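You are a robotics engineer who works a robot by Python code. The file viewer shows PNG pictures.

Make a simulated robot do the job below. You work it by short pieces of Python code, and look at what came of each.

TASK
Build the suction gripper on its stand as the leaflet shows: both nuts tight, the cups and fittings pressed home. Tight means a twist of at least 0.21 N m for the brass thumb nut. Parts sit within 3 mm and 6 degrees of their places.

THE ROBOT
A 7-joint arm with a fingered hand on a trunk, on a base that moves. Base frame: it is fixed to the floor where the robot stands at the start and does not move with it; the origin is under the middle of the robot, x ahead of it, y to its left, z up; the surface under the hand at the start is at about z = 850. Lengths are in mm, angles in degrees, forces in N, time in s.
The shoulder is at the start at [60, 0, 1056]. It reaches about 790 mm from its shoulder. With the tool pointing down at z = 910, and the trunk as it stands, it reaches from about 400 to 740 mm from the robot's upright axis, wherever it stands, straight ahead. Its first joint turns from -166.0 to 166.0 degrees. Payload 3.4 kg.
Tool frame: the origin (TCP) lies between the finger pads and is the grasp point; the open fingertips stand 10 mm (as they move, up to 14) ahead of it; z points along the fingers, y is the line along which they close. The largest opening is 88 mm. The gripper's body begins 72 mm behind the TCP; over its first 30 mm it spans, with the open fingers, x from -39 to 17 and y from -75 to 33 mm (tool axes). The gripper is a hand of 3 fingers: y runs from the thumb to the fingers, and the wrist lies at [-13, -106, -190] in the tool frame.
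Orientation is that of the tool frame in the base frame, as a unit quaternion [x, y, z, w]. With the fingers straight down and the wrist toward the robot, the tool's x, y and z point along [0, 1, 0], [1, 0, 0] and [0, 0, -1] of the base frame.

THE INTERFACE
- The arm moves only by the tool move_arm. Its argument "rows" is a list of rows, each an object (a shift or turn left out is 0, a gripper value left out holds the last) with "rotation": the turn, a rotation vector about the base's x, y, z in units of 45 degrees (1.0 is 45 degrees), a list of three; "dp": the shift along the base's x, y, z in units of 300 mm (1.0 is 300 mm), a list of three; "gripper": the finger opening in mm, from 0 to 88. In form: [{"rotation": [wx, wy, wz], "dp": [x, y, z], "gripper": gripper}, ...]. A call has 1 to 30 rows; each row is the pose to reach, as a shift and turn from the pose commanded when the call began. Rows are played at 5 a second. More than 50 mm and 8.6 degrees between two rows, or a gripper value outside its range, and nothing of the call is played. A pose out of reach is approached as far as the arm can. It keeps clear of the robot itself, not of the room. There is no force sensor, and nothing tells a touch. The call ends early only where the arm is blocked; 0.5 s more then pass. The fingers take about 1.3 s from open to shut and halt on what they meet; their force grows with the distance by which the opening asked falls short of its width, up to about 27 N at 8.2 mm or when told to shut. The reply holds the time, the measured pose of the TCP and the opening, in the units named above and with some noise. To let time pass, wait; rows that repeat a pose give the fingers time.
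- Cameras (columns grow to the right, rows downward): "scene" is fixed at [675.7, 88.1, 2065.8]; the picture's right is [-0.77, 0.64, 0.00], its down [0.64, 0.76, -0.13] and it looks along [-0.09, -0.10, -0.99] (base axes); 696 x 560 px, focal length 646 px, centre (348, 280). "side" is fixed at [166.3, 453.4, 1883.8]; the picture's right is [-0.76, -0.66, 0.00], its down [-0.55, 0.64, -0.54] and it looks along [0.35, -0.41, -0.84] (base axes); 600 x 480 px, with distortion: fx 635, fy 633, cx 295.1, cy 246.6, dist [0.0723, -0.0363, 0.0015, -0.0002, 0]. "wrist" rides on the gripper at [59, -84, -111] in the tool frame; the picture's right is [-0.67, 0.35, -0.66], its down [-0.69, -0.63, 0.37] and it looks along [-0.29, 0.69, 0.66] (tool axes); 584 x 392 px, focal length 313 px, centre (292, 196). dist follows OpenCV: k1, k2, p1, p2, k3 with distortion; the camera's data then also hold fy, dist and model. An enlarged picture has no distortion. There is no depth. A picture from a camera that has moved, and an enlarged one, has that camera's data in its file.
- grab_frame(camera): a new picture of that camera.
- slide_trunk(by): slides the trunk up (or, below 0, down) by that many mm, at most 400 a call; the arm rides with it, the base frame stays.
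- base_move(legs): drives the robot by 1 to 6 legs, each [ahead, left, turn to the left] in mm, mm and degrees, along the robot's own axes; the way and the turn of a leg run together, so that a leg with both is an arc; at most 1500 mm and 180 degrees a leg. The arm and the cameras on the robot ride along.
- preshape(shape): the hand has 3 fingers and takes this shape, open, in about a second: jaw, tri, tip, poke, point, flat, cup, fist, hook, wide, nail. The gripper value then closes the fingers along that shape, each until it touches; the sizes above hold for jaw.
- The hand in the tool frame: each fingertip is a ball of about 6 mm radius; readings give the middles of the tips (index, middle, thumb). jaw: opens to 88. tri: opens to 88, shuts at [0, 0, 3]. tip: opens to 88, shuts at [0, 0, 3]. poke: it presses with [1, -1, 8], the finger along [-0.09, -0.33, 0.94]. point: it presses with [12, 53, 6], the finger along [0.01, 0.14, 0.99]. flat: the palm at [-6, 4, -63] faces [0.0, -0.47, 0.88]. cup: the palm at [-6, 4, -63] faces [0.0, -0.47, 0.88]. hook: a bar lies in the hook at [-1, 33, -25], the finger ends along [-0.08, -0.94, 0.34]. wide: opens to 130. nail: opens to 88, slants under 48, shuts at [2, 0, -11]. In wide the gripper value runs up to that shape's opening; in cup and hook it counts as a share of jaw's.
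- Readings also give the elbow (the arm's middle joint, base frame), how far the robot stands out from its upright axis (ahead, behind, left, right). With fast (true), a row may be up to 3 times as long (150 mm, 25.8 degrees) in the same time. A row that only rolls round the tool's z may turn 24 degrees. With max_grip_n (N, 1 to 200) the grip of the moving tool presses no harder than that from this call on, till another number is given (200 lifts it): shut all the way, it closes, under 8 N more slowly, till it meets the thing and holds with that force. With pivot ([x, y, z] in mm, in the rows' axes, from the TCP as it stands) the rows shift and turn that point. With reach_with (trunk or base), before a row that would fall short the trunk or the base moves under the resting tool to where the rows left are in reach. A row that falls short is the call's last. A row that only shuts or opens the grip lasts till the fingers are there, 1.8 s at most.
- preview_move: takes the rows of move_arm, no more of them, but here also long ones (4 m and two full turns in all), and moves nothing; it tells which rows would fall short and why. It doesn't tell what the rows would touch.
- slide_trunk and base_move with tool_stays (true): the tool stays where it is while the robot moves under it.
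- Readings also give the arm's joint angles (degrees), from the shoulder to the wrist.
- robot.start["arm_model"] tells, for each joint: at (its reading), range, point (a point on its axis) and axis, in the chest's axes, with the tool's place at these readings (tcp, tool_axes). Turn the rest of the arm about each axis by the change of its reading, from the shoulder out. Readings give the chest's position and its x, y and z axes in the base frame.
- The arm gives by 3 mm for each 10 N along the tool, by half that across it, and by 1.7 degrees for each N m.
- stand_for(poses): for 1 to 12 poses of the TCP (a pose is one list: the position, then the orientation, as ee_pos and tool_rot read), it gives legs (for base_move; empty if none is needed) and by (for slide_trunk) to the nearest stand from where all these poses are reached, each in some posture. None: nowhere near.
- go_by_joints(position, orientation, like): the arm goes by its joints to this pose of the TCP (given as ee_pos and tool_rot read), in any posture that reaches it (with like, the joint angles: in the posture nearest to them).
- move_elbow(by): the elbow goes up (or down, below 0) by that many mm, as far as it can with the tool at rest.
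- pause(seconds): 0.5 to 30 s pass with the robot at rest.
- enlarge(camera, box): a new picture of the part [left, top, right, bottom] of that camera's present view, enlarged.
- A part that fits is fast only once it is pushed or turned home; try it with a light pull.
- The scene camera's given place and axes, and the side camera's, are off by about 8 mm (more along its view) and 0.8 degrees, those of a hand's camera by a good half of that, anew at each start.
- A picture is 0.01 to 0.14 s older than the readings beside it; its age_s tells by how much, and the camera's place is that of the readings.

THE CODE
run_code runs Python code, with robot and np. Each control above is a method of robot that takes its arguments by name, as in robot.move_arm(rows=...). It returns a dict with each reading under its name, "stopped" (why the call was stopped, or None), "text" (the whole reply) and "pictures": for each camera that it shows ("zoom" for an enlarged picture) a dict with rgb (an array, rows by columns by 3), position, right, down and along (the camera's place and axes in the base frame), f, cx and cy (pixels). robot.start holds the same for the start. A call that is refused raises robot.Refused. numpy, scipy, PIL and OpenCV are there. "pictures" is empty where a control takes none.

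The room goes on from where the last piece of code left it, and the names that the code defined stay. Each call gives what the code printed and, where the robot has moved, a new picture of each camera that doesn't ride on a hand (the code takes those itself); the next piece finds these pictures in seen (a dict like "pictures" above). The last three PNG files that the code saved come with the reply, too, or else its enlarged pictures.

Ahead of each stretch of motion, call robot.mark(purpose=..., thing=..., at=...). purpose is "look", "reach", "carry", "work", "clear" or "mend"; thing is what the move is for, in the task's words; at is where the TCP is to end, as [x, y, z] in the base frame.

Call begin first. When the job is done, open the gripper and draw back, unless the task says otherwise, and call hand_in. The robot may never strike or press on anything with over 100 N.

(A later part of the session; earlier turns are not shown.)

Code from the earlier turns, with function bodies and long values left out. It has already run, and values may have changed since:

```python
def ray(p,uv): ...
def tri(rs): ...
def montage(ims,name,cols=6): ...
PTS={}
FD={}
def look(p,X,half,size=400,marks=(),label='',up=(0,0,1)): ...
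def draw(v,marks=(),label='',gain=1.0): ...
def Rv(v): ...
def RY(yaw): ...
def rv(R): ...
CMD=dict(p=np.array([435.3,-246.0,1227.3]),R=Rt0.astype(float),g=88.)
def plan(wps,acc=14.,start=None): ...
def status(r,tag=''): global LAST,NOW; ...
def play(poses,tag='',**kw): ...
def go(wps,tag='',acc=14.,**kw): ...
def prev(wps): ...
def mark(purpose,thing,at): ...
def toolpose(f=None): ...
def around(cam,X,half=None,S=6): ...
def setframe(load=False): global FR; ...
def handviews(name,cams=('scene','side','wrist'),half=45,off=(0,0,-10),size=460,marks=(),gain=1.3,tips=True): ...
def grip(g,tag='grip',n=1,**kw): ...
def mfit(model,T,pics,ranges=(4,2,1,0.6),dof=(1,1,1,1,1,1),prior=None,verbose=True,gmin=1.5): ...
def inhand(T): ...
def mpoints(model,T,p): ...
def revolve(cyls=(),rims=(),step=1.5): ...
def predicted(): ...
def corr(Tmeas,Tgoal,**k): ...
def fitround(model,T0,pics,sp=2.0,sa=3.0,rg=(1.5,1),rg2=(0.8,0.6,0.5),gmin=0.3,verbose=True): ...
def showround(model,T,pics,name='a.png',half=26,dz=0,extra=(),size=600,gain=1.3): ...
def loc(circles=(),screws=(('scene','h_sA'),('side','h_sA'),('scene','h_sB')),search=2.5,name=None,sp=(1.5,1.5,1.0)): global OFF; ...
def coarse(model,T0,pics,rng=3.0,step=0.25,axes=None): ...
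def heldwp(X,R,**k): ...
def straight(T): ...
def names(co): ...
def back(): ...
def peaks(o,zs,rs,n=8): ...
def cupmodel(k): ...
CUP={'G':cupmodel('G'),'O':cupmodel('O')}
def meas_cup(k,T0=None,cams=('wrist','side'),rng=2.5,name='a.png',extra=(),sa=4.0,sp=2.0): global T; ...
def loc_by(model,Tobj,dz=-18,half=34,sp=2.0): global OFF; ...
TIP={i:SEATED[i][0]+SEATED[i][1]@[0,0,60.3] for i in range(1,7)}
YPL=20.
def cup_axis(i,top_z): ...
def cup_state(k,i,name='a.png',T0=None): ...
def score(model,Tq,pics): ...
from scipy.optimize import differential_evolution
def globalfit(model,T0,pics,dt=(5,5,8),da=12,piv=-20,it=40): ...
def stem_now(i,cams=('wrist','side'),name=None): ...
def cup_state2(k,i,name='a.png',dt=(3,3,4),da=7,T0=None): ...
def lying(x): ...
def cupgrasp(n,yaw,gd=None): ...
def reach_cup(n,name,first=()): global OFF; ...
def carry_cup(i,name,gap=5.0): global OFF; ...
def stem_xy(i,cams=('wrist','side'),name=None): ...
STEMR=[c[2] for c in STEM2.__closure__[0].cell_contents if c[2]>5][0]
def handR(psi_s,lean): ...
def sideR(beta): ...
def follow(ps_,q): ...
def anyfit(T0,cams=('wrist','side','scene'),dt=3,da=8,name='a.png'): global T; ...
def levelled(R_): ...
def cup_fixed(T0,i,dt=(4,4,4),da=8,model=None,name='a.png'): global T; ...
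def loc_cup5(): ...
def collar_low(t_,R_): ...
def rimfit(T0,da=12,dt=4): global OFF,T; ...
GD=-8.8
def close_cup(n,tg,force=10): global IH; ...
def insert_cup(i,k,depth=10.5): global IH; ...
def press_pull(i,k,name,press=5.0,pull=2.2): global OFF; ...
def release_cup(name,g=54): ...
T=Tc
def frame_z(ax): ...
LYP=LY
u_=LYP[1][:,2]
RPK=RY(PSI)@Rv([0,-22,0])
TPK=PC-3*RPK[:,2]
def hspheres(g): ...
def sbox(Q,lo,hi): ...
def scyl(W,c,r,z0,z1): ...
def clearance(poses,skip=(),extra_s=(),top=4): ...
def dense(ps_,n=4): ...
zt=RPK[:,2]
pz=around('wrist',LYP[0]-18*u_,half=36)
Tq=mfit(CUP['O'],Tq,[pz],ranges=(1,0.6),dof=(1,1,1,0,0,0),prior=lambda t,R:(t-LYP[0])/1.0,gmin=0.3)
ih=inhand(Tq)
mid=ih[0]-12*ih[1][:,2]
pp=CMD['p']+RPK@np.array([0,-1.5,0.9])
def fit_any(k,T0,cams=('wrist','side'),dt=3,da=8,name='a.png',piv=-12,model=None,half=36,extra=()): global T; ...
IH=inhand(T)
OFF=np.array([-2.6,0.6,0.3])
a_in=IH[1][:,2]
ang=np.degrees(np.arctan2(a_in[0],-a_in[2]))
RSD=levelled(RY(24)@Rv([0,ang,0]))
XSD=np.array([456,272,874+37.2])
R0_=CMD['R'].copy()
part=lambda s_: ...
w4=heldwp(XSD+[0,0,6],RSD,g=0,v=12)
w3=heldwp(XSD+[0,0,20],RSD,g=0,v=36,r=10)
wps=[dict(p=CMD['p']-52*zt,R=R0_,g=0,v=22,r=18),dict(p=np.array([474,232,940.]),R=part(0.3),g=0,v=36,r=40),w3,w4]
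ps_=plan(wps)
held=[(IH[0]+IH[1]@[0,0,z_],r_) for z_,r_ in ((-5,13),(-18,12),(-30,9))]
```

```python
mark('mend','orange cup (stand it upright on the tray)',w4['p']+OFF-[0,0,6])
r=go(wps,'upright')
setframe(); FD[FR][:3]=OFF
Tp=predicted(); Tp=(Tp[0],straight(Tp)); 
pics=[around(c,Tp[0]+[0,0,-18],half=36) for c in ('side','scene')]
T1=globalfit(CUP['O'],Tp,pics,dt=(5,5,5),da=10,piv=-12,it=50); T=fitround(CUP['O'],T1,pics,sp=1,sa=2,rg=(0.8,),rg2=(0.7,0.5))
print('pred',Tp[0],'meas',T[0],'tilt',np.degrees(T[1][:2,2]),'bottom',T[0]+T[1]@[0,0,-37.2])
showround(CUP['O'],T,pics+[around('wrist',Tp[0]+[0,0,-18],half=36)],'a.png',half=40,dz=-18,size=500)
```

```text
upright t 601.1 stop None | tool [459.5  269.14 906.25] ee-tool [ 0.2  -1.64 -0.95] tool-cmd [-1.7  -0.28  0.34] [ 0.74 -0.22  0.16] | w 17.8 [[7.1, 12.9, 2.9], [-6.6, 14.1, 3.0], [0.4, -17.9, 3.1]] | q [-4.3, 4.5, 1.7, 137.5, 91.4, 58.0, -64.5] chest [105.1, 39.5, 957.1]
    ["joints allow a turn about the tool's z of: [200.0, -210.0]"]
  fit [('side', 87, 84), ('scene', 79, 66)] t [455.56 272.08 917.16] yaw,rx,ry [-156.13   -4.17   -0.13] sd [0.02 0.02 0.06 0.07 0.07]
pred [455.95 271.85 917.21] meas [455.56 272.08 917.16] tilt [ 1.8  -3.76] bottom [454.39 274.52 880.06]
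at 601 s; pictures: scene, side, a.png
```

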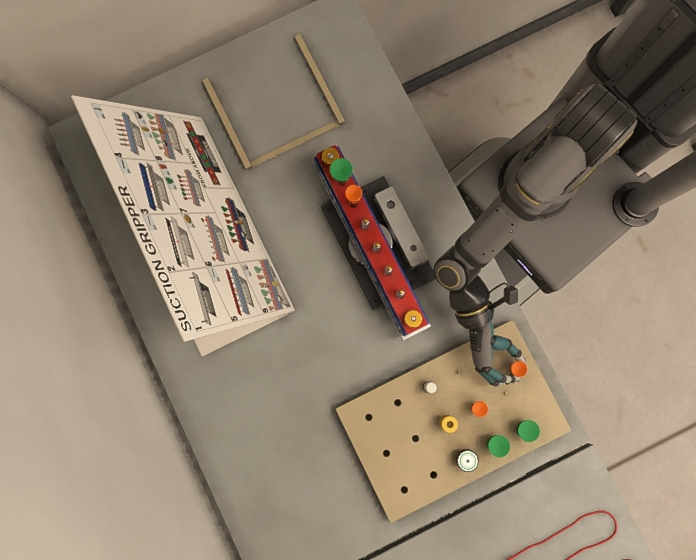

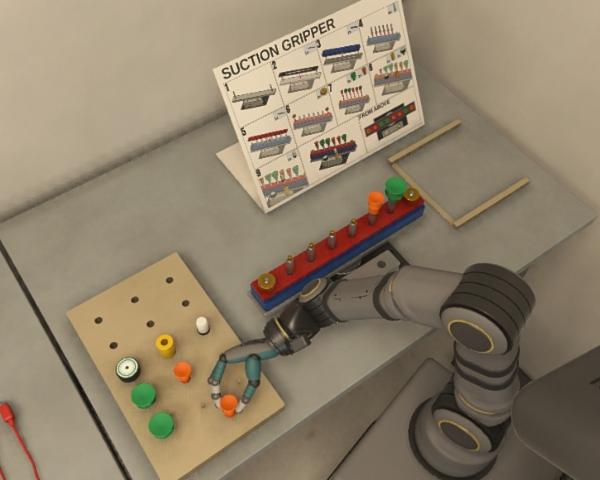

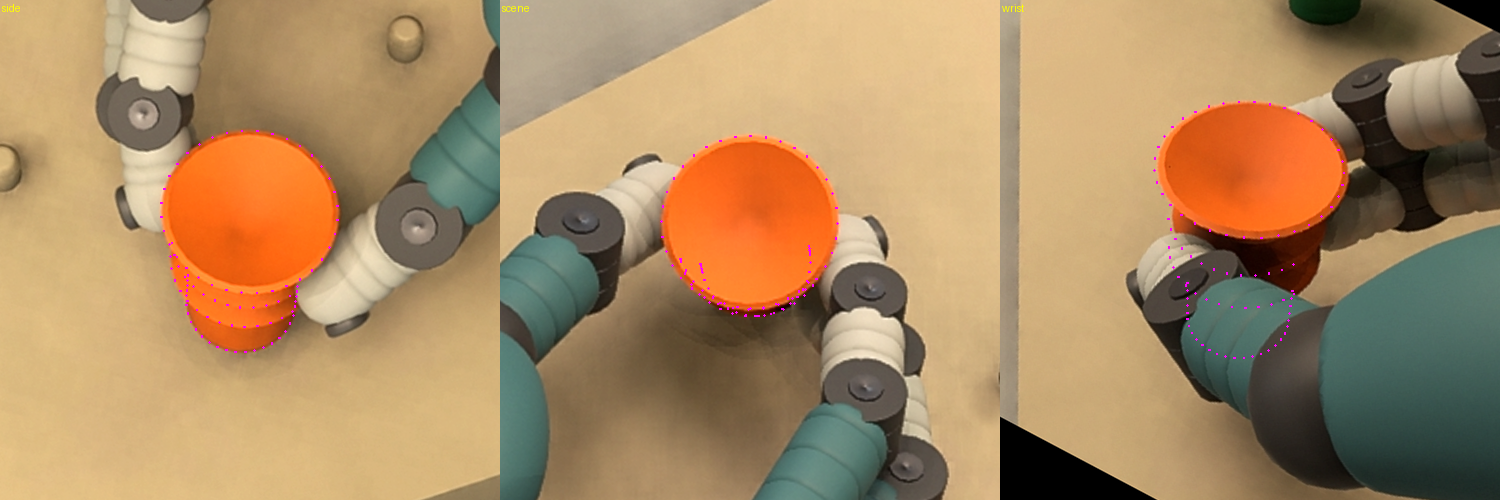

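```python
Tg=(np.array([T[0][0]-0.5,T[0][1]+1.0,874+37.2+0.1]),straight(T))
r=go([corr(T,Tg,g=0,v=4)],'set down')
r=grip(44,'open')
pics=[around(c,Tg[0]+[0,0,-18],half=36) for c in ('side','scene')]
T0=coarse(CUP['O'],(np.r_[Tg[0][:2],911.],np.eye(3)),pics,rng=4); T=fitround(CUP['O'],T0,pics,sp=1,sa=1,rg=(0.8,),rg2=(0.7,0.5))
showround(CUP['O'],T,pics,'a.png',half=40,dz=-18,size=500); PTS['O4']=np.r_[T[0][:2],911.0]; print(T[0])
```

```text
set down t 602.9 stop None | tool [459.23 269.56 900.86] ee-tool [ 0.47  0.34 -0.36] tool-cmd [-1.82 -0.14  0.43] [ 0.39 -0.23 -0.01] | w 17.8 [[7.1, 12.9, 2.9], [-8.3, 14.5, 2.7], [0.4, -17.9, 3.1]] | q [-5.2, 2.6, 2.4, 137.9, 90.0, 53.6, -64.4] chest [105.0, 39.5, 957.1]
    ["joints allow a turn about the tool's z of: [200.0, -210.0]"]
open t 604.3 stop None | tool [459.04 269.71 900.72] ee-tool [ 0.56  0.39 -0.32] tool-cmd [-2.02  0.01  0.3 ] [ 0.35 -0.25  0.01] | w 42.9 [[6.9, 28.5, 3.0], [-7.0, 28.1, 4.4], [-0.6, -28.9, 3.0]] | q [-5.2, 2.5, 2.4, 137.9, 90.0, 53.6, -64.4] chest [105.0, 39.5, 957.1]
    ["joints allow a turn about the tool's z of: [200.0, -210.0]"]
  fit [('side', 88, 83), ('scene', 86, 73)] t [454.74 274.06 910.82] yaw,rx,ry [ 0.   -0.01  0.08] sd [0.02 0.02 0.05 0.07 0.07]
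[454.74 274.06 910.82]
at 604 s; pictures: scene, side, a.png
```

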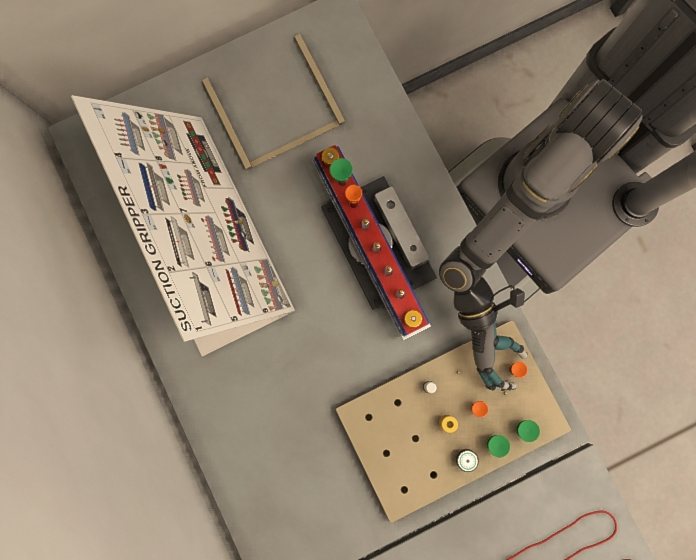

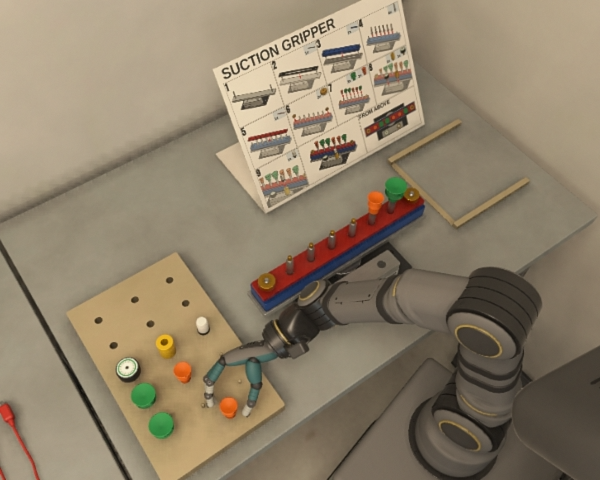

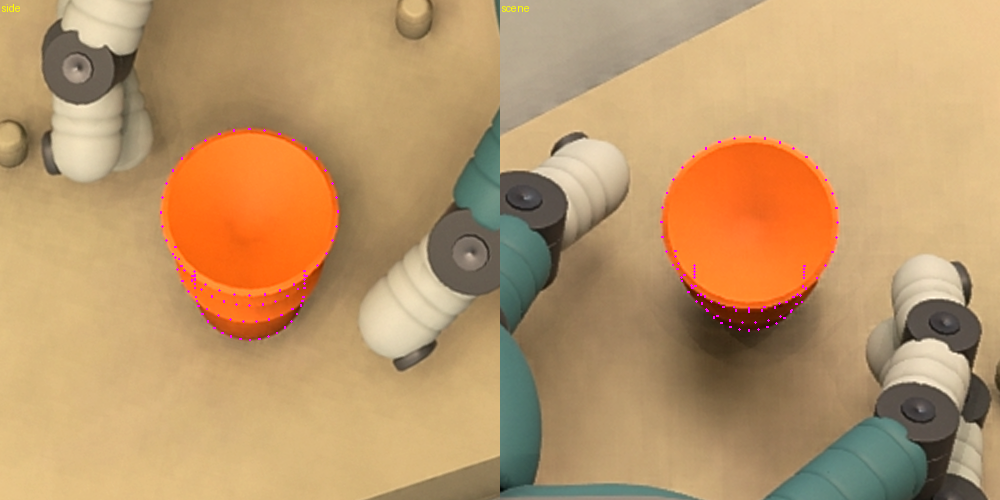

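```python
def cupgrasp(n,yaw,gd=None): return PTS[n]+[0,0,(GD if gd is None else gd)+3.0]-RY(yaw)@np.array([-0.3,0.6,0])
EXTRA={'O4':(PTS['O4'],13.9,874,911)}
OFF=np.array([-2.6,1.0,0.7]); tg=cupgrasp('O4',30)
wps=[dict(p=tg-OFF,R=RY(30),g=44,v=40)]
prev(wps); clearance(dense(plan(wps)))
mark('reach','orange cup',tg)
r=go(wps,'regrip pose')
setframe(); FD[FR][:3]=OFF; loc_by(CUP['O'],(PTS['O4'],np.eye(3))); print('tool-tg',toolpose()[0]-tg)
loc([],screws=(('scene','h_sA'),('side','h_sA')),search=2,sp=(0.7,0.7,0.7)); print('tool-tg',toolpose()[0]-tg)
meas_cup('O',T0=(PTS['O4'].copy(),np.eye(3)))
```

```text
11 rows; every row is in reach
clear: [((6.2, 'tt', 0), 'O4'), ((12.2, 'mt', 0), 'tray'), ((22.2, 'mP', 2), 'O3'), ((35.9, 'mt', 0), 'table')]
regrip pose t 606.9 stop None | tool [454.96 272.03 905.27] ee-tool [ 1.14  0.57 -0.97] tool-cmd [-1.7  -0.98  0.77] [0.16 0.12 0.29] | w 43.4 [[6.9, 28.5, 3.0], [-7.0, 28.1, 4.4], [-0.6, -28.9, 3.0]] | q [3.8, -16.0, 38.6, 131.9, 15.1, 24.2, -4.8] chest [104.8, 39.6, 957.1]
    ["joints allow a turn about the tool's z of: [20.0, -210.0]"]
  fit [('wrist', 89, 87)] t [454.42 273.97 912.27] yaw,rx,ry [-0.  0.  0.] sd [0.12 0.03 0.15]
off [-2.29  1.08 -0.57]
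tool-tg [ 0.31  0.08 -1.27]
loc off [-2.2   0.44 -0.41] n 1 res [0.13] sd [0.34 0.31 0.66]
tool-tg [ 0.4  -0.56 -1.11]
  fit [('wrist', 88, 87), ('side', 72, 38)] t [454.62 273.5  911.34] yaw,rx,ry [-0.  -0.2 -0.4] sd [0.05 0.03 0.07 0.07 0.08]
in hand [-0.01  0.15 -7.25] axis [ 0.56 -0.27] | bottom [454.88 273.37 874.15] tilt [-0.4  0.2]
at 607 s; pictures: scene, side, a.png
```

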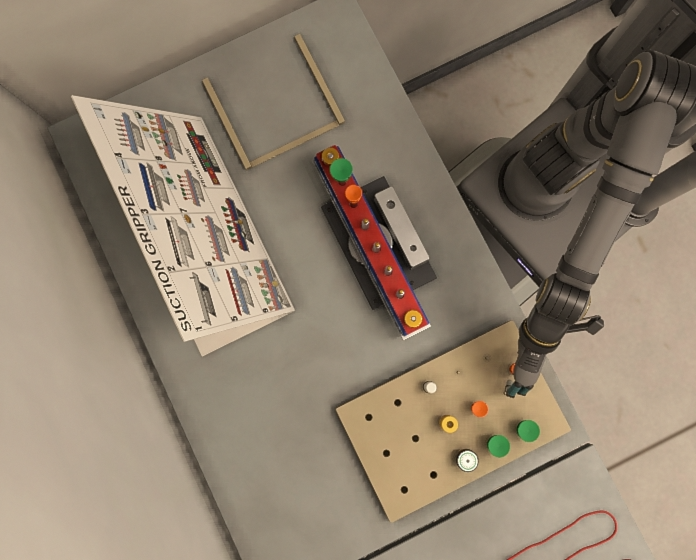

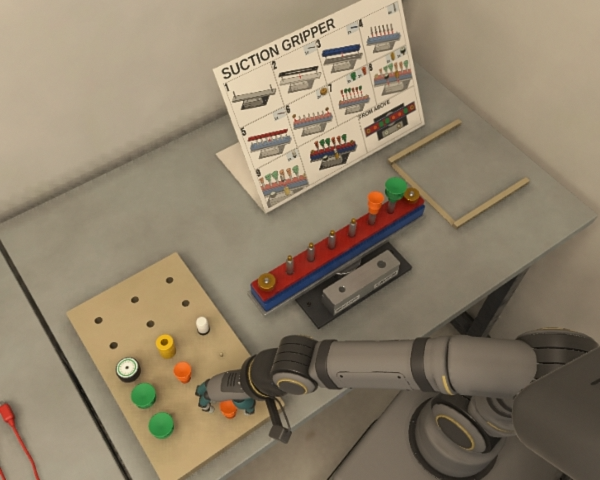

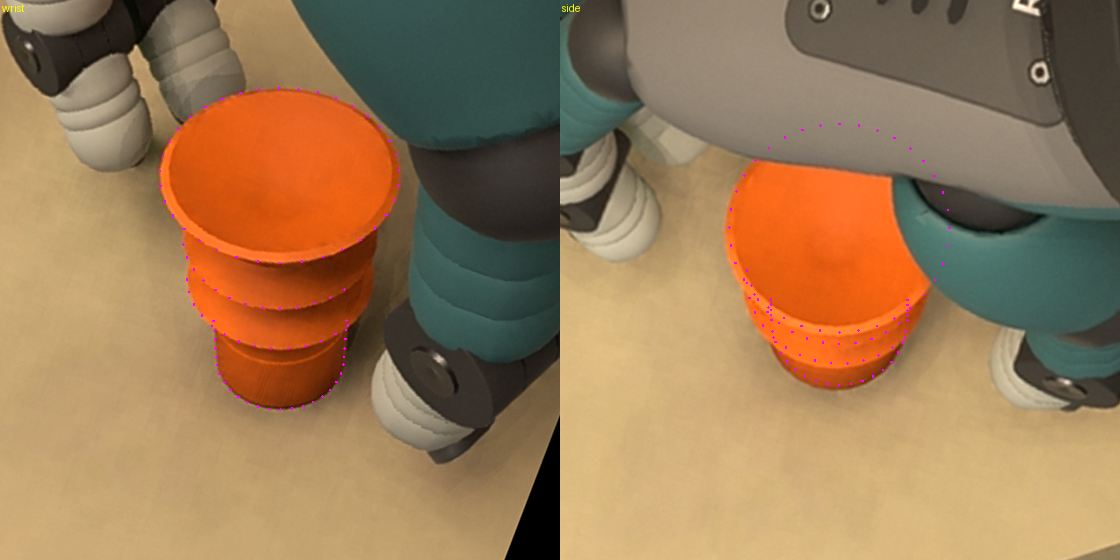

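```python
pp=CMD['p']+[0,0,1.6]
r=play([dict(p=pp,R=CMD['R'].copy(),g=44),dict(p=pp,R=CMD['R'].copy(),g=13.)],'close',max_grip_n=10)
loc([],screws=(('scene','h_sA'),('side','h_sA')),search=2,sp=(1,1,1))
meas_cup('O',T0=(PTS['O4'].copy(),np.eye(3))); IH=inhand(T); print(T[0]-PTS['O4'])
```

```text
close t 608.1 stop None | tool [454.16 273.   906.96] ee-tool [ 1.44 -2.4  -0.26] tool-cmd [-2.51 -0.02  0.86] [0.25 0.11 0.23] | w 18.7 [[6.3, 14.7, 2.7], [-6.2, 14.1, 3.2], [0.3, -13.6, 2.8]] | q [3.5, -16.3, 38.2, 131.8, 15.4, 24.7, -5.2] chest [104.8, 39.6, 957.1]
    ["joints allow a turn about the tool's z of: [20.0, -210.0]"]
loc off [-2.67  0.23 -0.52] n 1 res [0.05] sd [0.41 0.34 0.94]
  fit [('wrist', 85, 79), ('side', 84, 67)] t [454.34 274.57 911.14] yaw,rx,ry [ 0.02 -1.65  1.17] sd [0.05 0.03 0.07 0.08 0.08]
in hand [ 0.99  0.97 -5.55] axis [1.11 1.86] | bottom [453.59 273.5  873.96] tilt [1.17 1.65]
[-0.39  0.51  0.14]
at 608 s; pictures: scene, side, a.png
```

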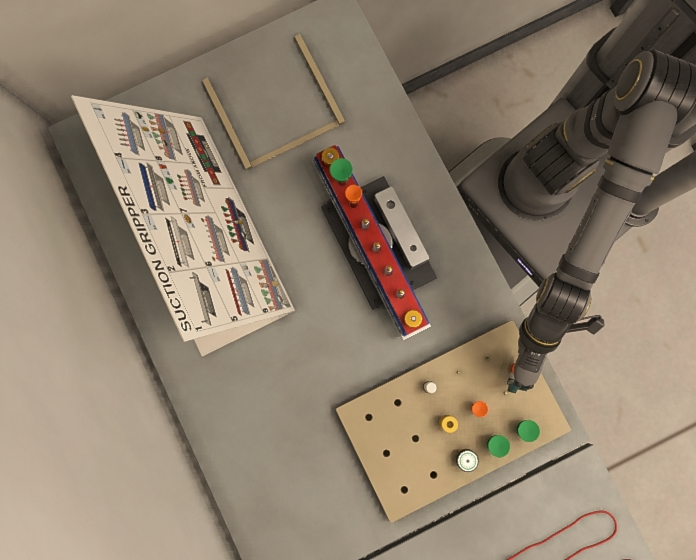

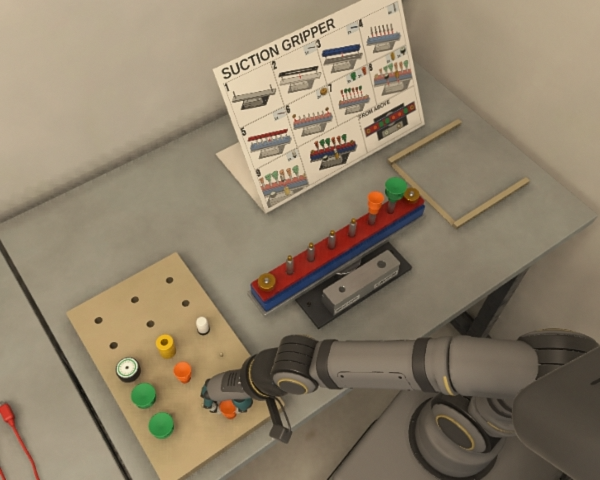

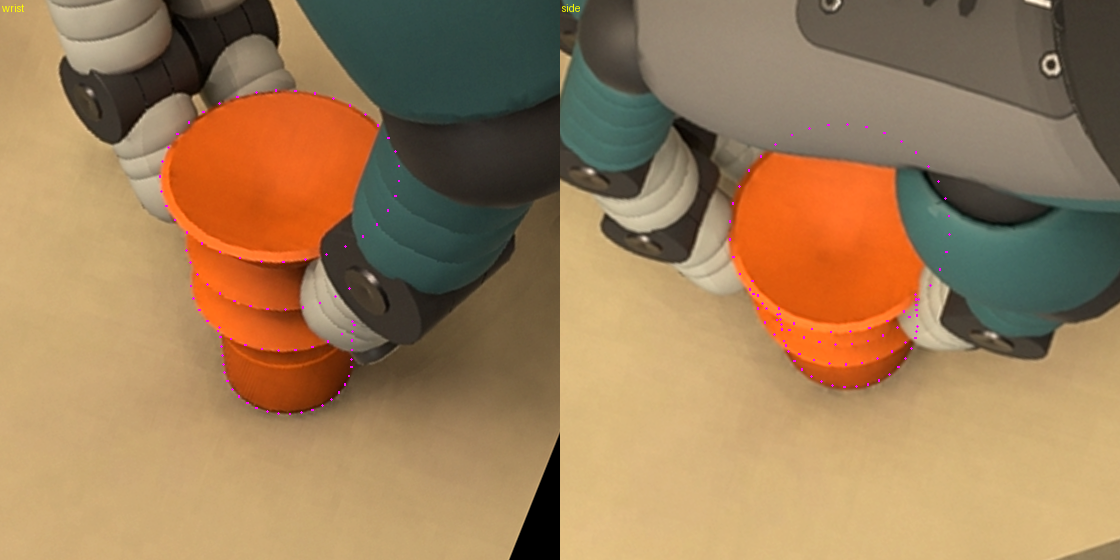

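```python
EXTRA={}
OFFBAR=np.array([-0.7,0.0,0.4])
def carry_cup(i,name,gap=3.5):
    global OFF
    g_=CMD['g']; Rg_=levelled(RY(YPL)); top=TIP[i]+[0,0,37.2+gap]; p_here=CMD['p'].copy()
    OFF=OFFBAR.copy()
    w3=heldwp(top+[0,0,17],Rg_,g=g_,v=42,r=10); w4=heldwp(top,Rg_,g=g_,v=8)
    mid=p_here+(w3['p']-p_here)*min(0.4,130/np.linalg.norm((w3['p']-p_here)[:2])); mid[2]=w3['p'][2]-2
    wps=[dict(p=p_here+[0,0,66],R=CMD['R'],g=g_,v=24,r=28),dict(p=mid,R=Rv(rv(Rg_@CMD['R'].T)*0.5)@CMD['R'],g=g_,v=42,r=45),w3,w4]
    held=[(IH[0]+IH[1]@[0,0,z_],r_) for z_,r_ in ((-18,12),(-29,9))]
    prev(wps); clearance([dict(q,gw=22) for q in dense(plan(wps))][8:],extra_s=held,skip=('stem%d'%i,)); mark('carry',name,w4['p']+[0,0,-gap-10])
    return go(wps,'carry')
def tipfit(i,cams=('wrist','side'),name=None):
    """the brass tip and the shoulder of a stem, in the present frame"""
    m=revolve(cyls=[(-34,-12,STEMR)],rims=[]); pics=[around(c,TIP[i]+[0,0,-12],half=24) for c in cams]
    Ts=mfit(m,(TIP[i],np.eye(3)),pics,ranges=(1.0,0.7,0.5),dof=(1,1,0,0,0,0),gmin=0.3,verbose=False)
    if name: showround(m,Ts,pics,name,half=22,dz=-8,size=560,extra=[('circ',Ts[0]+[0,0,-10],6.0,(0,255,255))])
    print(' stem',i,'moved by',Ts[0]-TIP[i]); return Ts[0]
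i=4;k='O'
r=carry_cup(i,'orange cup')
b=cup_state2(k,i); Tc=T; t1=stem_xy(i); t2=tipfit(i,name='b.png'); T=Tc
print('bottom - tip',T[0]+T[1]@[0,0,-37.2]-t1,T[0]+T[1]@[0,0,-37.2]-t2)
```

```text
17 rows; every row is in reach
clear: [((18.0, 'tt', 59), 'cup5'), ((21.1, 'held', 41), 'stem3'), ((29.5, 'held', 37), 'stem2'), ((31.5, 'held', 59), 'stem5')]
carry t 611.9 stop None | tool [ 498.22  -93.02 1023.69] ee-tool [ 2.08 -0.18  0.21] tool-cmd [-2.21 -1.21 -0.08] [ 0.28 -0.24  0.52] | w 18.1 [[6.3, 14.7, 2.7], [-6.2, 14.1, 3.2], [0.3, -13.6, 2.8]] | q [7.1, -11.5, -27.7, 108.1, 30.7, 62.7, -65.0] chest [104.9, 39.2, 956.7]
    ["joints allow a turn about the tool's z of: [160.0, -80.0]"]
loc off [-1.39  0.28 -0.24] n 3 res [0.03, 0.04, 0.01] sd [0.18 0.24 0.52]
  fit [('wrist', 86, 80), ('side', 89, 83)] t [ 499.8   -90.47 1028.77] yaw,rx,ry [-9.71  0.09  0.42] sd [0.04 0.03 0.06 0.07 0.08]
in hand [ 0.85  1.29 -5.18] axis [1.   2.51] | bottom [499.54 -90.37 991.58] tilt [ 0.4  -0.16]
   => bottom - tip [-0.63  0.35  2.5 ]
 stem 4 foot [0.2  0.47] tip [ 0.23  0.51 60.35]
 stem 4 moved by [ 0.42 -0.38  0.  ]
bottom - tip [-0.05 -0.97  2.5 ] [-1.05  0.73  2.5 ]
at 612 s; pictures: scene, side, a.png, b.png
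```

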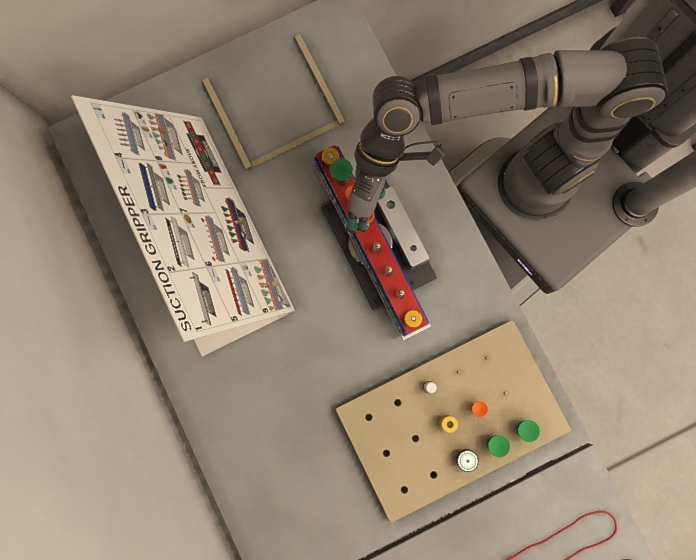

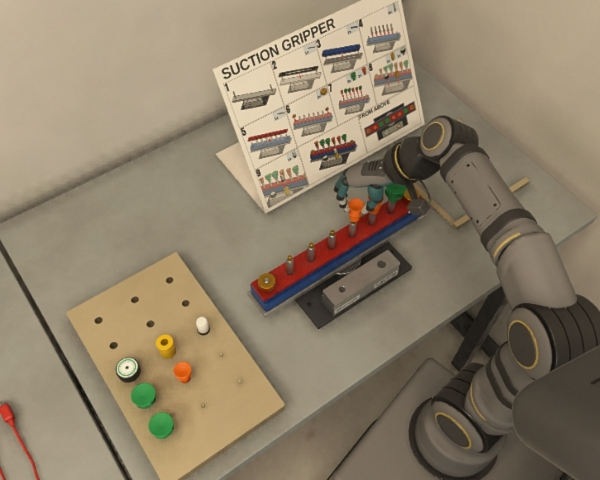

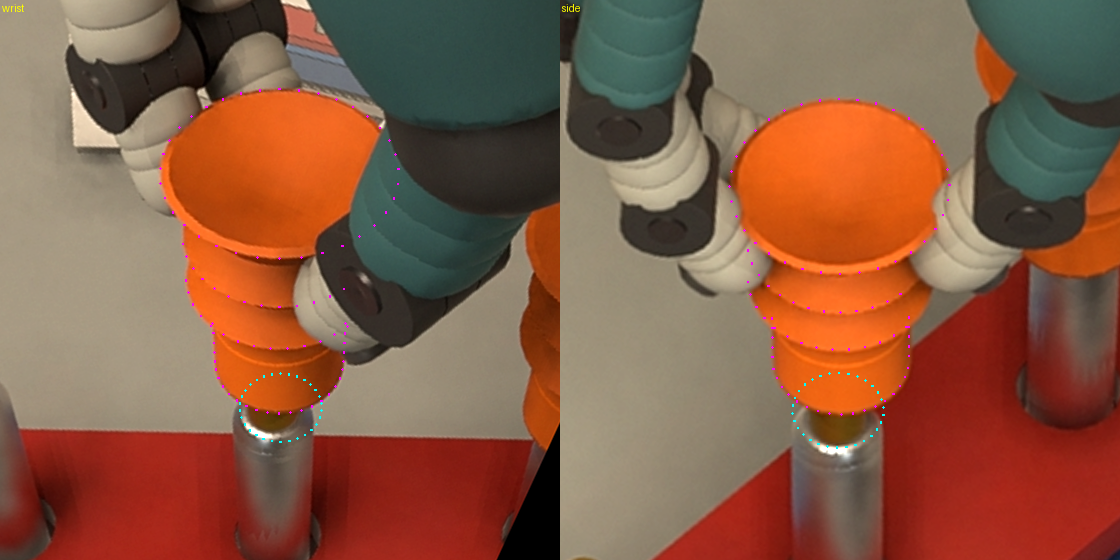

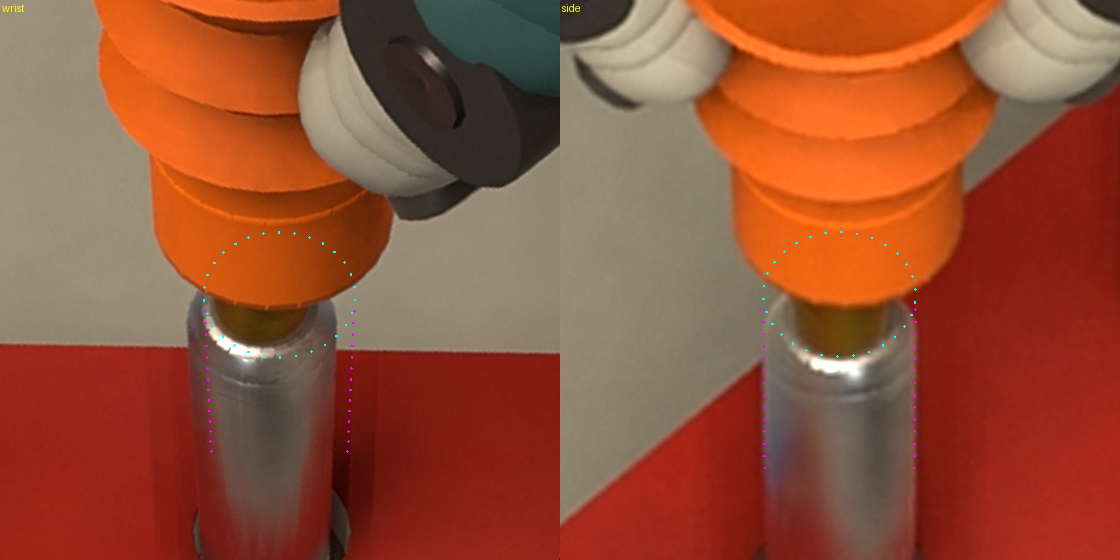

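```python
def rel(k,i,name='a.png',dt=(2,2,3),da=4):
    global T,IH
    b=cup_state2(k,i,name=None,dt=dt,da=da); Tc=T; TIP[i]=stem_xy(i); T=Tc; IH=inhand(T)
    b=T[0]+T[1]@[0,0,-37.2]-TIP[i]
    if name:
        pics=[around(c,TIP[i]+[0,0,4],half=30) for c in ('wrist','side')]
        ims=[]
        for p in pics:
            v=look(p,TIP[i]+[0,0,8],30,560); P,_=mpoints(CUP[k],T,p); P2,_=mpoints(revolve(cyls=[(-34,-12,STEMR)]),(TIP[i],np.eye(3)),p)
            ims.append(draw(v,[('pts',T[0]+P@T[1].T),('pts',TIP[i]+P2,0,(0,255,255))],p['cam'],1.3))
        montage(ims,name)
    print('REL bottom - tip',b,'tilt',np.degrees(T[1][:2,2])); return b
TIP[i]=t1; b=T[0]+T[1]@[0,0,-37.2]-TIP[i]; IH=inhand(T)
r=go([dict(p=CMD['p']+[-b[0],-b[1],1.1-b[2]],R=CMD['R'],v=2)],'align')
b=rel(k,i)
```

```text
align t 612.3 stop None | tool [ 498.96  -91.89 1023.38] ee-tool [ 0.84 -1.31 -0.78] tool-cmd [-1.52 -1.04  1.02] [ 0.23 -0.23  0.42] | w 18.1 [[6.3, 14.7, 2.7], [-6.2, 14.1, 3.2], [0.3, -13.6, 2.8]] | q [7.1, -11.6, -27.6, 108.4, 30.6, 62.5, -64.9] chest [104.9, 39.2, 956.7]
    ["joints allow a turn about the tool's z of: [160.0, -80.0]"]
loc off [-1.48 -0.68  0.07] n 3 res [0.02, 0.01, 0.01] sd [0.18 0.24 0.52]
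  fit [('wrist', 86, 79), ('side', 88, 82)] t [ 499.91  -90.49 1027.53] yaw,rx,ry [-9.81  0.06  0.43] sd [0.04 0.03 0.06 0.07 0.07]
in hand [ 0.76  1.4  -5.03] axis [0.98 2.49] | bottom [499.64 -90.41 990.33] tilt [ 0.41 -0.13]
   => bottom - tip [ 0.05 -1.01  1.26]
 stem 4 foot [ 0.67 -0.33] tip [ 0.68 -0.26 60.35]
REL bottom - tip [-0.4  -0.23  1.26] tilt [ 0.41 -0.13]
at 612 s; pictures: scene, side, a.png
```

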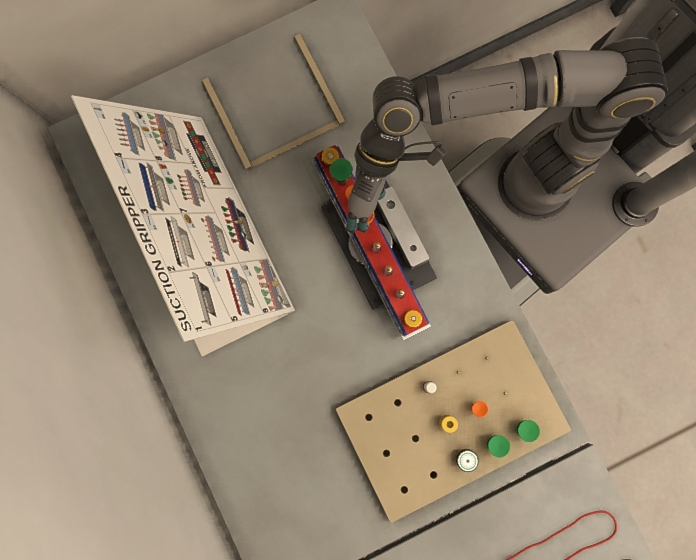

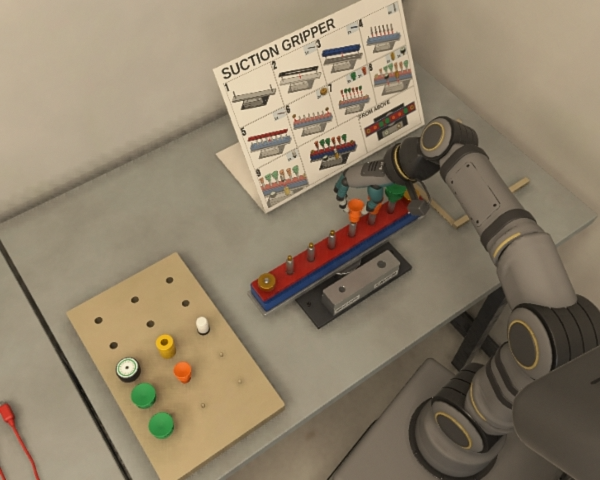

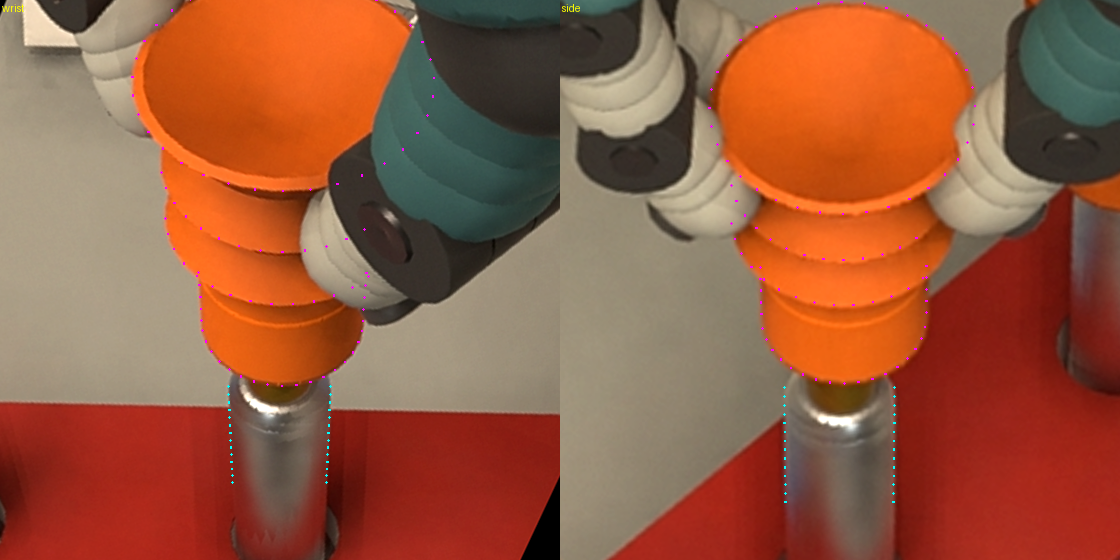

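```python
z_free=OFF[2]
p1=CMD['p']+[-b[0],-b[1],-0.6]
r=play([dict(p=p1,R=CMD['R'],g=CMD['g']),dict(p=p1+[0,0,-2.5],R=CMD['R'],g=CMD['g']),dict(p=p1+[0,0,0.6-b[2]-4.5],R=CMD['R'],g=CMD['g'])],'enter')
b=rel(k,i,dt=(3,3,5),da=8); print('give',OFF[2]-z_free)
```

```text
enter t 614.2 stop None | tool [ 497.57  -89.79 1015.85] ee-tool [ 1.53 -0.81  0.65] tool-cmd [-3.31  0.81 -0.75] [ 0.34 -0.12  0.48] | w 13.2 [[6.4, 9.8, 2.7], [-7.1, 10.6, 2.1], [-0.3, -8.1, 1.2]] | q [7.0, -11.7, -27.5, 109.6, 30.8, 61.4, -65.4] chest [104.9, 39.2, 956.7]
    ["joints allow a turn about the tool's z of: [170.0, -80.0]"]
loc off [-1.91  1.74 -0.86] n 3 res [0.04, 0.02, 0.03] sd [0.18 0.24 0.53]
  fit [('wrist', 69, 40), ('side', 44, 29)] t [ 505.    -94.07 1022.4 ] yaw,rx,ry [-9.93  5.05  5.14] sd [0.1  0.07 0.11 0.16 0.2 ]
in hand [-6.83  4.08 -6.68] axis [-5.55  3.96] | bottom [502.29 -90.29 985.49] tilt [ 4.19 -5.83]
   => bottom - tip [ 2.24 -0.11 -3.58]
 stem 4 foot [0.19 0.55] tip [ 0.17  0.57 60.35]
REL bottom - tip [ 2.76 -0.94 -3.58] tilt [ 4.19 -5.83]
give -0.936521359647827
at 614 s; pictures: scene, side, a.png
```

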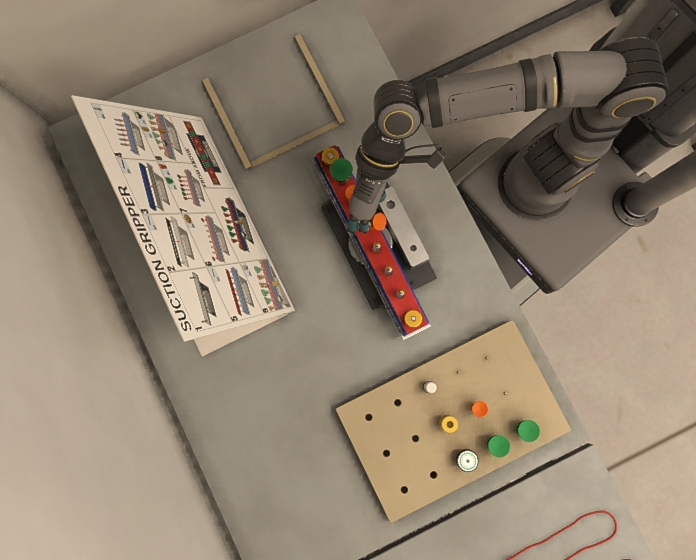

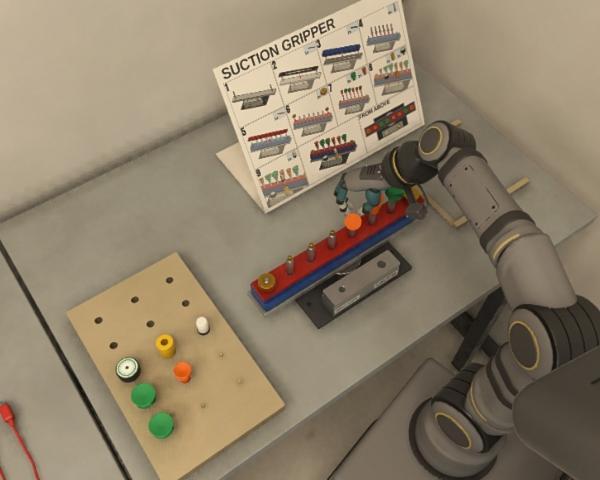

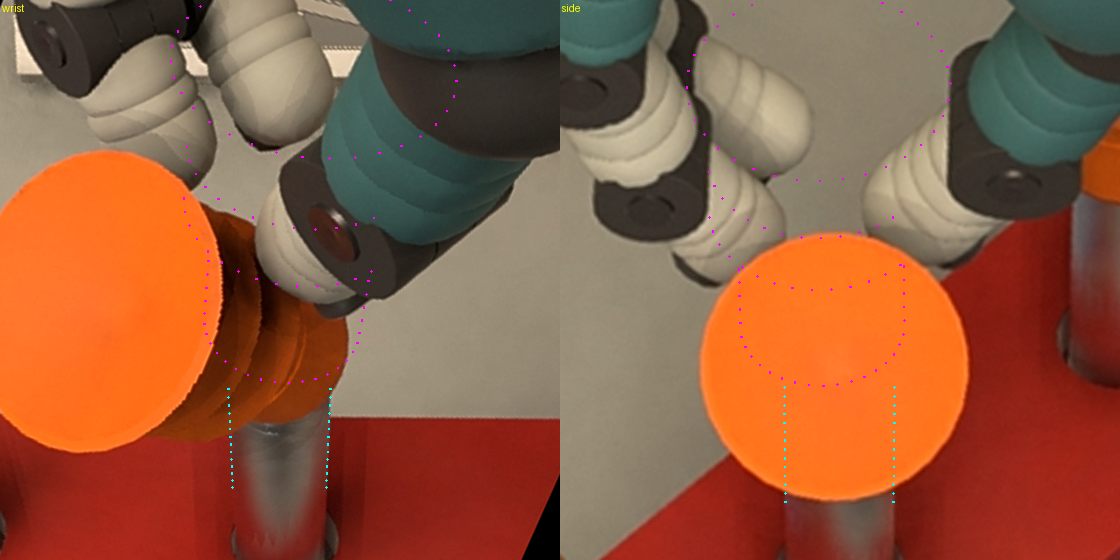

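```python
azim=np.radians(122); tl=np.radians(42); ax=np.array([np.cos(azim)*np.sin(tl),np.sin(azim)*np.sin(tl),np.cos(tl)])
CUPA={kk:revolve(cyls=[(-36.5,-28,8.87)],rims=[(0.15,18.9+d,'all')]) for kk,d in (('G',0),('O',-5.0))}
pw,pS,pC=[around(c,TIP[4]+ax*15,half=40) for c in ('wrist','side','scene')]
vs=[look(p,TIP[4]+ax*12,36,520,[],p['cam']) for p in (pw,pS,pC)]
montage([draw(v,[('x',TIP[4],'tip')],v['src']['cam'],1.2) for v in vs],'a.png',3)
```

```text
at 614 s; pictures: a.png
```

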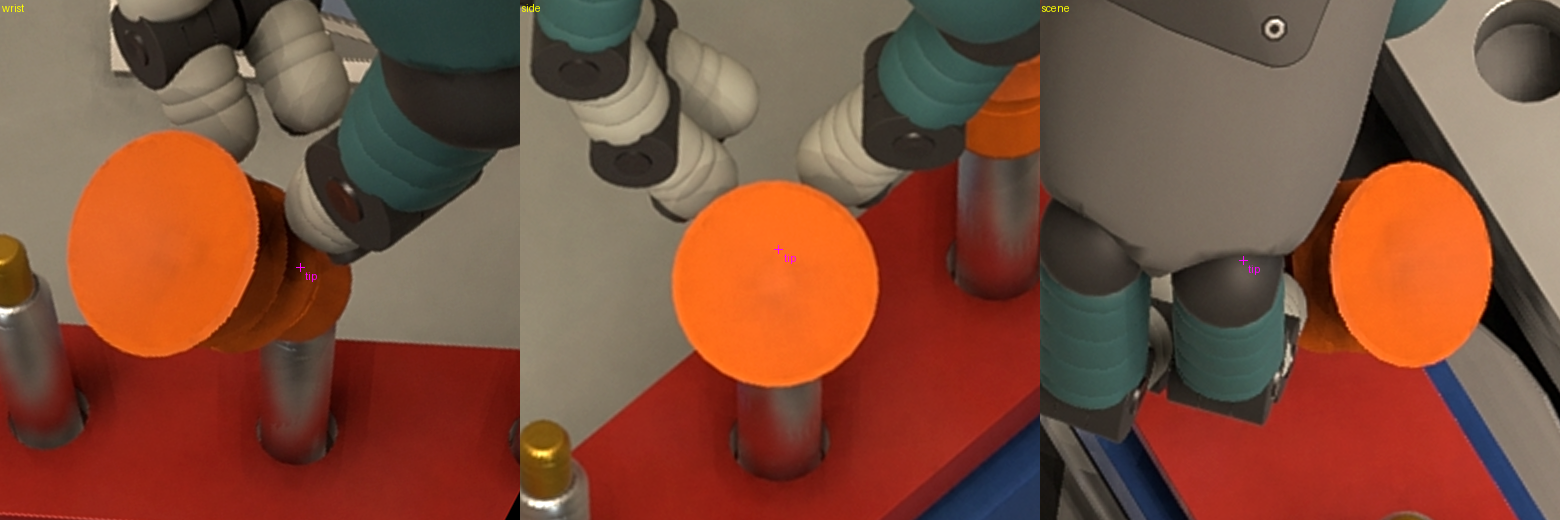

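```python
c0,e=tri([ray(vs[0],(163,243)),ray(vs[1],(775-520,284)),ray(vs[2],(1411-1040,264))]); print(c0,e,c0-TIP[4])
ax=c0-(TIP[4]+[0,0,-5]); ax/=np.linalg.norm(ax)
MR=revolve(rims=[(0.15,13.9,'all')])
T=mfit(MR,(c0,frame_z(ax)),[pw,pS,pC],ranges=(2,1.2,0.8,0.5),dof=(1,1,1,1,1,0),gmin=0.3)
ax=T[1][:,2]; bt=T[0]-37.2*ax
print('top',T[0],'axis',ax,'tilt',np.degrees(np.arccos(ax[2])),'azim',np.degrees(np.arctan2(ax[1],ax[0])),'bottom-tip',bt-TIP[4])
tc=T[1].T@(TIP[4]-T[0]); print('tip in cup frame',tc)
t_,R_=toolpose(); print('tool',t_)
for q in NOW['tips']:
    c=T[1].T@(t_+R_@q-T[0]); print('finger',np.hypot(c[0],c[1]),c[2])
FULL=revolve(cyls=[(-36.5,-28,8.87)],rims=[(0.15,13.9,'all'),(-10.7,11.93,'all'),(-18.8,11.9,'all'),(-37.2,8.87,'all')])
showround(FULL,T,[pw,pS,pC],'a.png',half=34,dz=-14,size=520); TT=T
```

```text
[ 487.65  -68.98 1014.17] [0.1769433531713969, 0.13061835199514876, 0.16295252207820668] [-11.88  20.36  25.1 ]
  fit [('wrist', 36, 36), ('side', 36, 36), ('scene', 36, 36)] t [ 487.61  -68.79 1014.38] yaw,rx,ry [-149.74   38.12   -0.14] sd [0.02 0.02 0.04 0.2  0.21]
top [ 487.61  -68.79 1014.38] axis [-0.31  0.53  0.79] tilt 38.122121015075855 azim 120.02631988314671 bottom-tip [-0.43  0.67 -3.96]
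tip in cup frame [ -0.03   3.07 -34.57]
tool [ 498.97  -88.87 1015.74]
finger 17.503293777072592 -11.963451206000522
finger 26.32769819802434 -20.03027385856934
finger 19.06464208500743 -13.683132228328152
at 614 s; pictures: a.png
```

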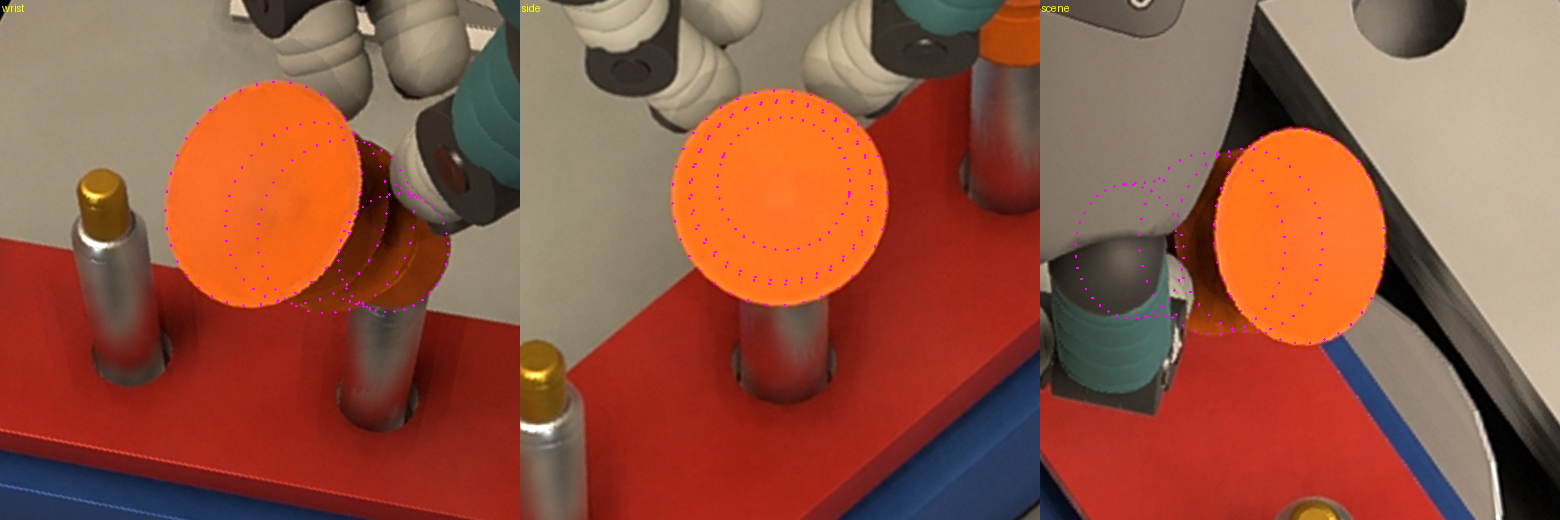

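```python
mark('mend','orange cup (leans on the stem tip)',CMD['p'])
r=grip(46,'open')
loc([],search=3,sp=(2,2,3))
pw,pS,pC=[around(c,TIP[4]+[0,0,15],half=40) for c in ('wrist','side','scene')]
vs=[look(p,TIP[4]+[0,0,14],38,520,[],p['cam']) for p in (pw,pS,pC)]
montage([draw(v,[('x',TIP[4],'tip'),('x',TT[0],'was')],v['src']['cam'],1.2) for v in vs],'a.png',3)
```

```text
open t 615.4 stop None | tool [ 497.58  -89.92 1015.87] ee-tool [ 1.42 -0.88  0.53] tool-cmd [-3.3   0.69 -0.74] [ 0.34 -0.13  0.46] | w 44.6 [[7.6, 29.1, 4.2], [-7.8, 29.6, 2.8], [0.5, -28.2, 2.3]] | q [7.0, -11.7, -27.5, 109.7, 30.8, 61.4, -65.4] chest [104.9, 39.2, 956.7]
    ["joints allow a turn about the tool's z of: [170.0, -80.0]"]
loc off [-1.94  1.61 -0.93] n 3 res [0.05, 0.02, 0.03] sd [0.18 0.24 0.53]
at 615 s; pictures: scene, side, a.png
```

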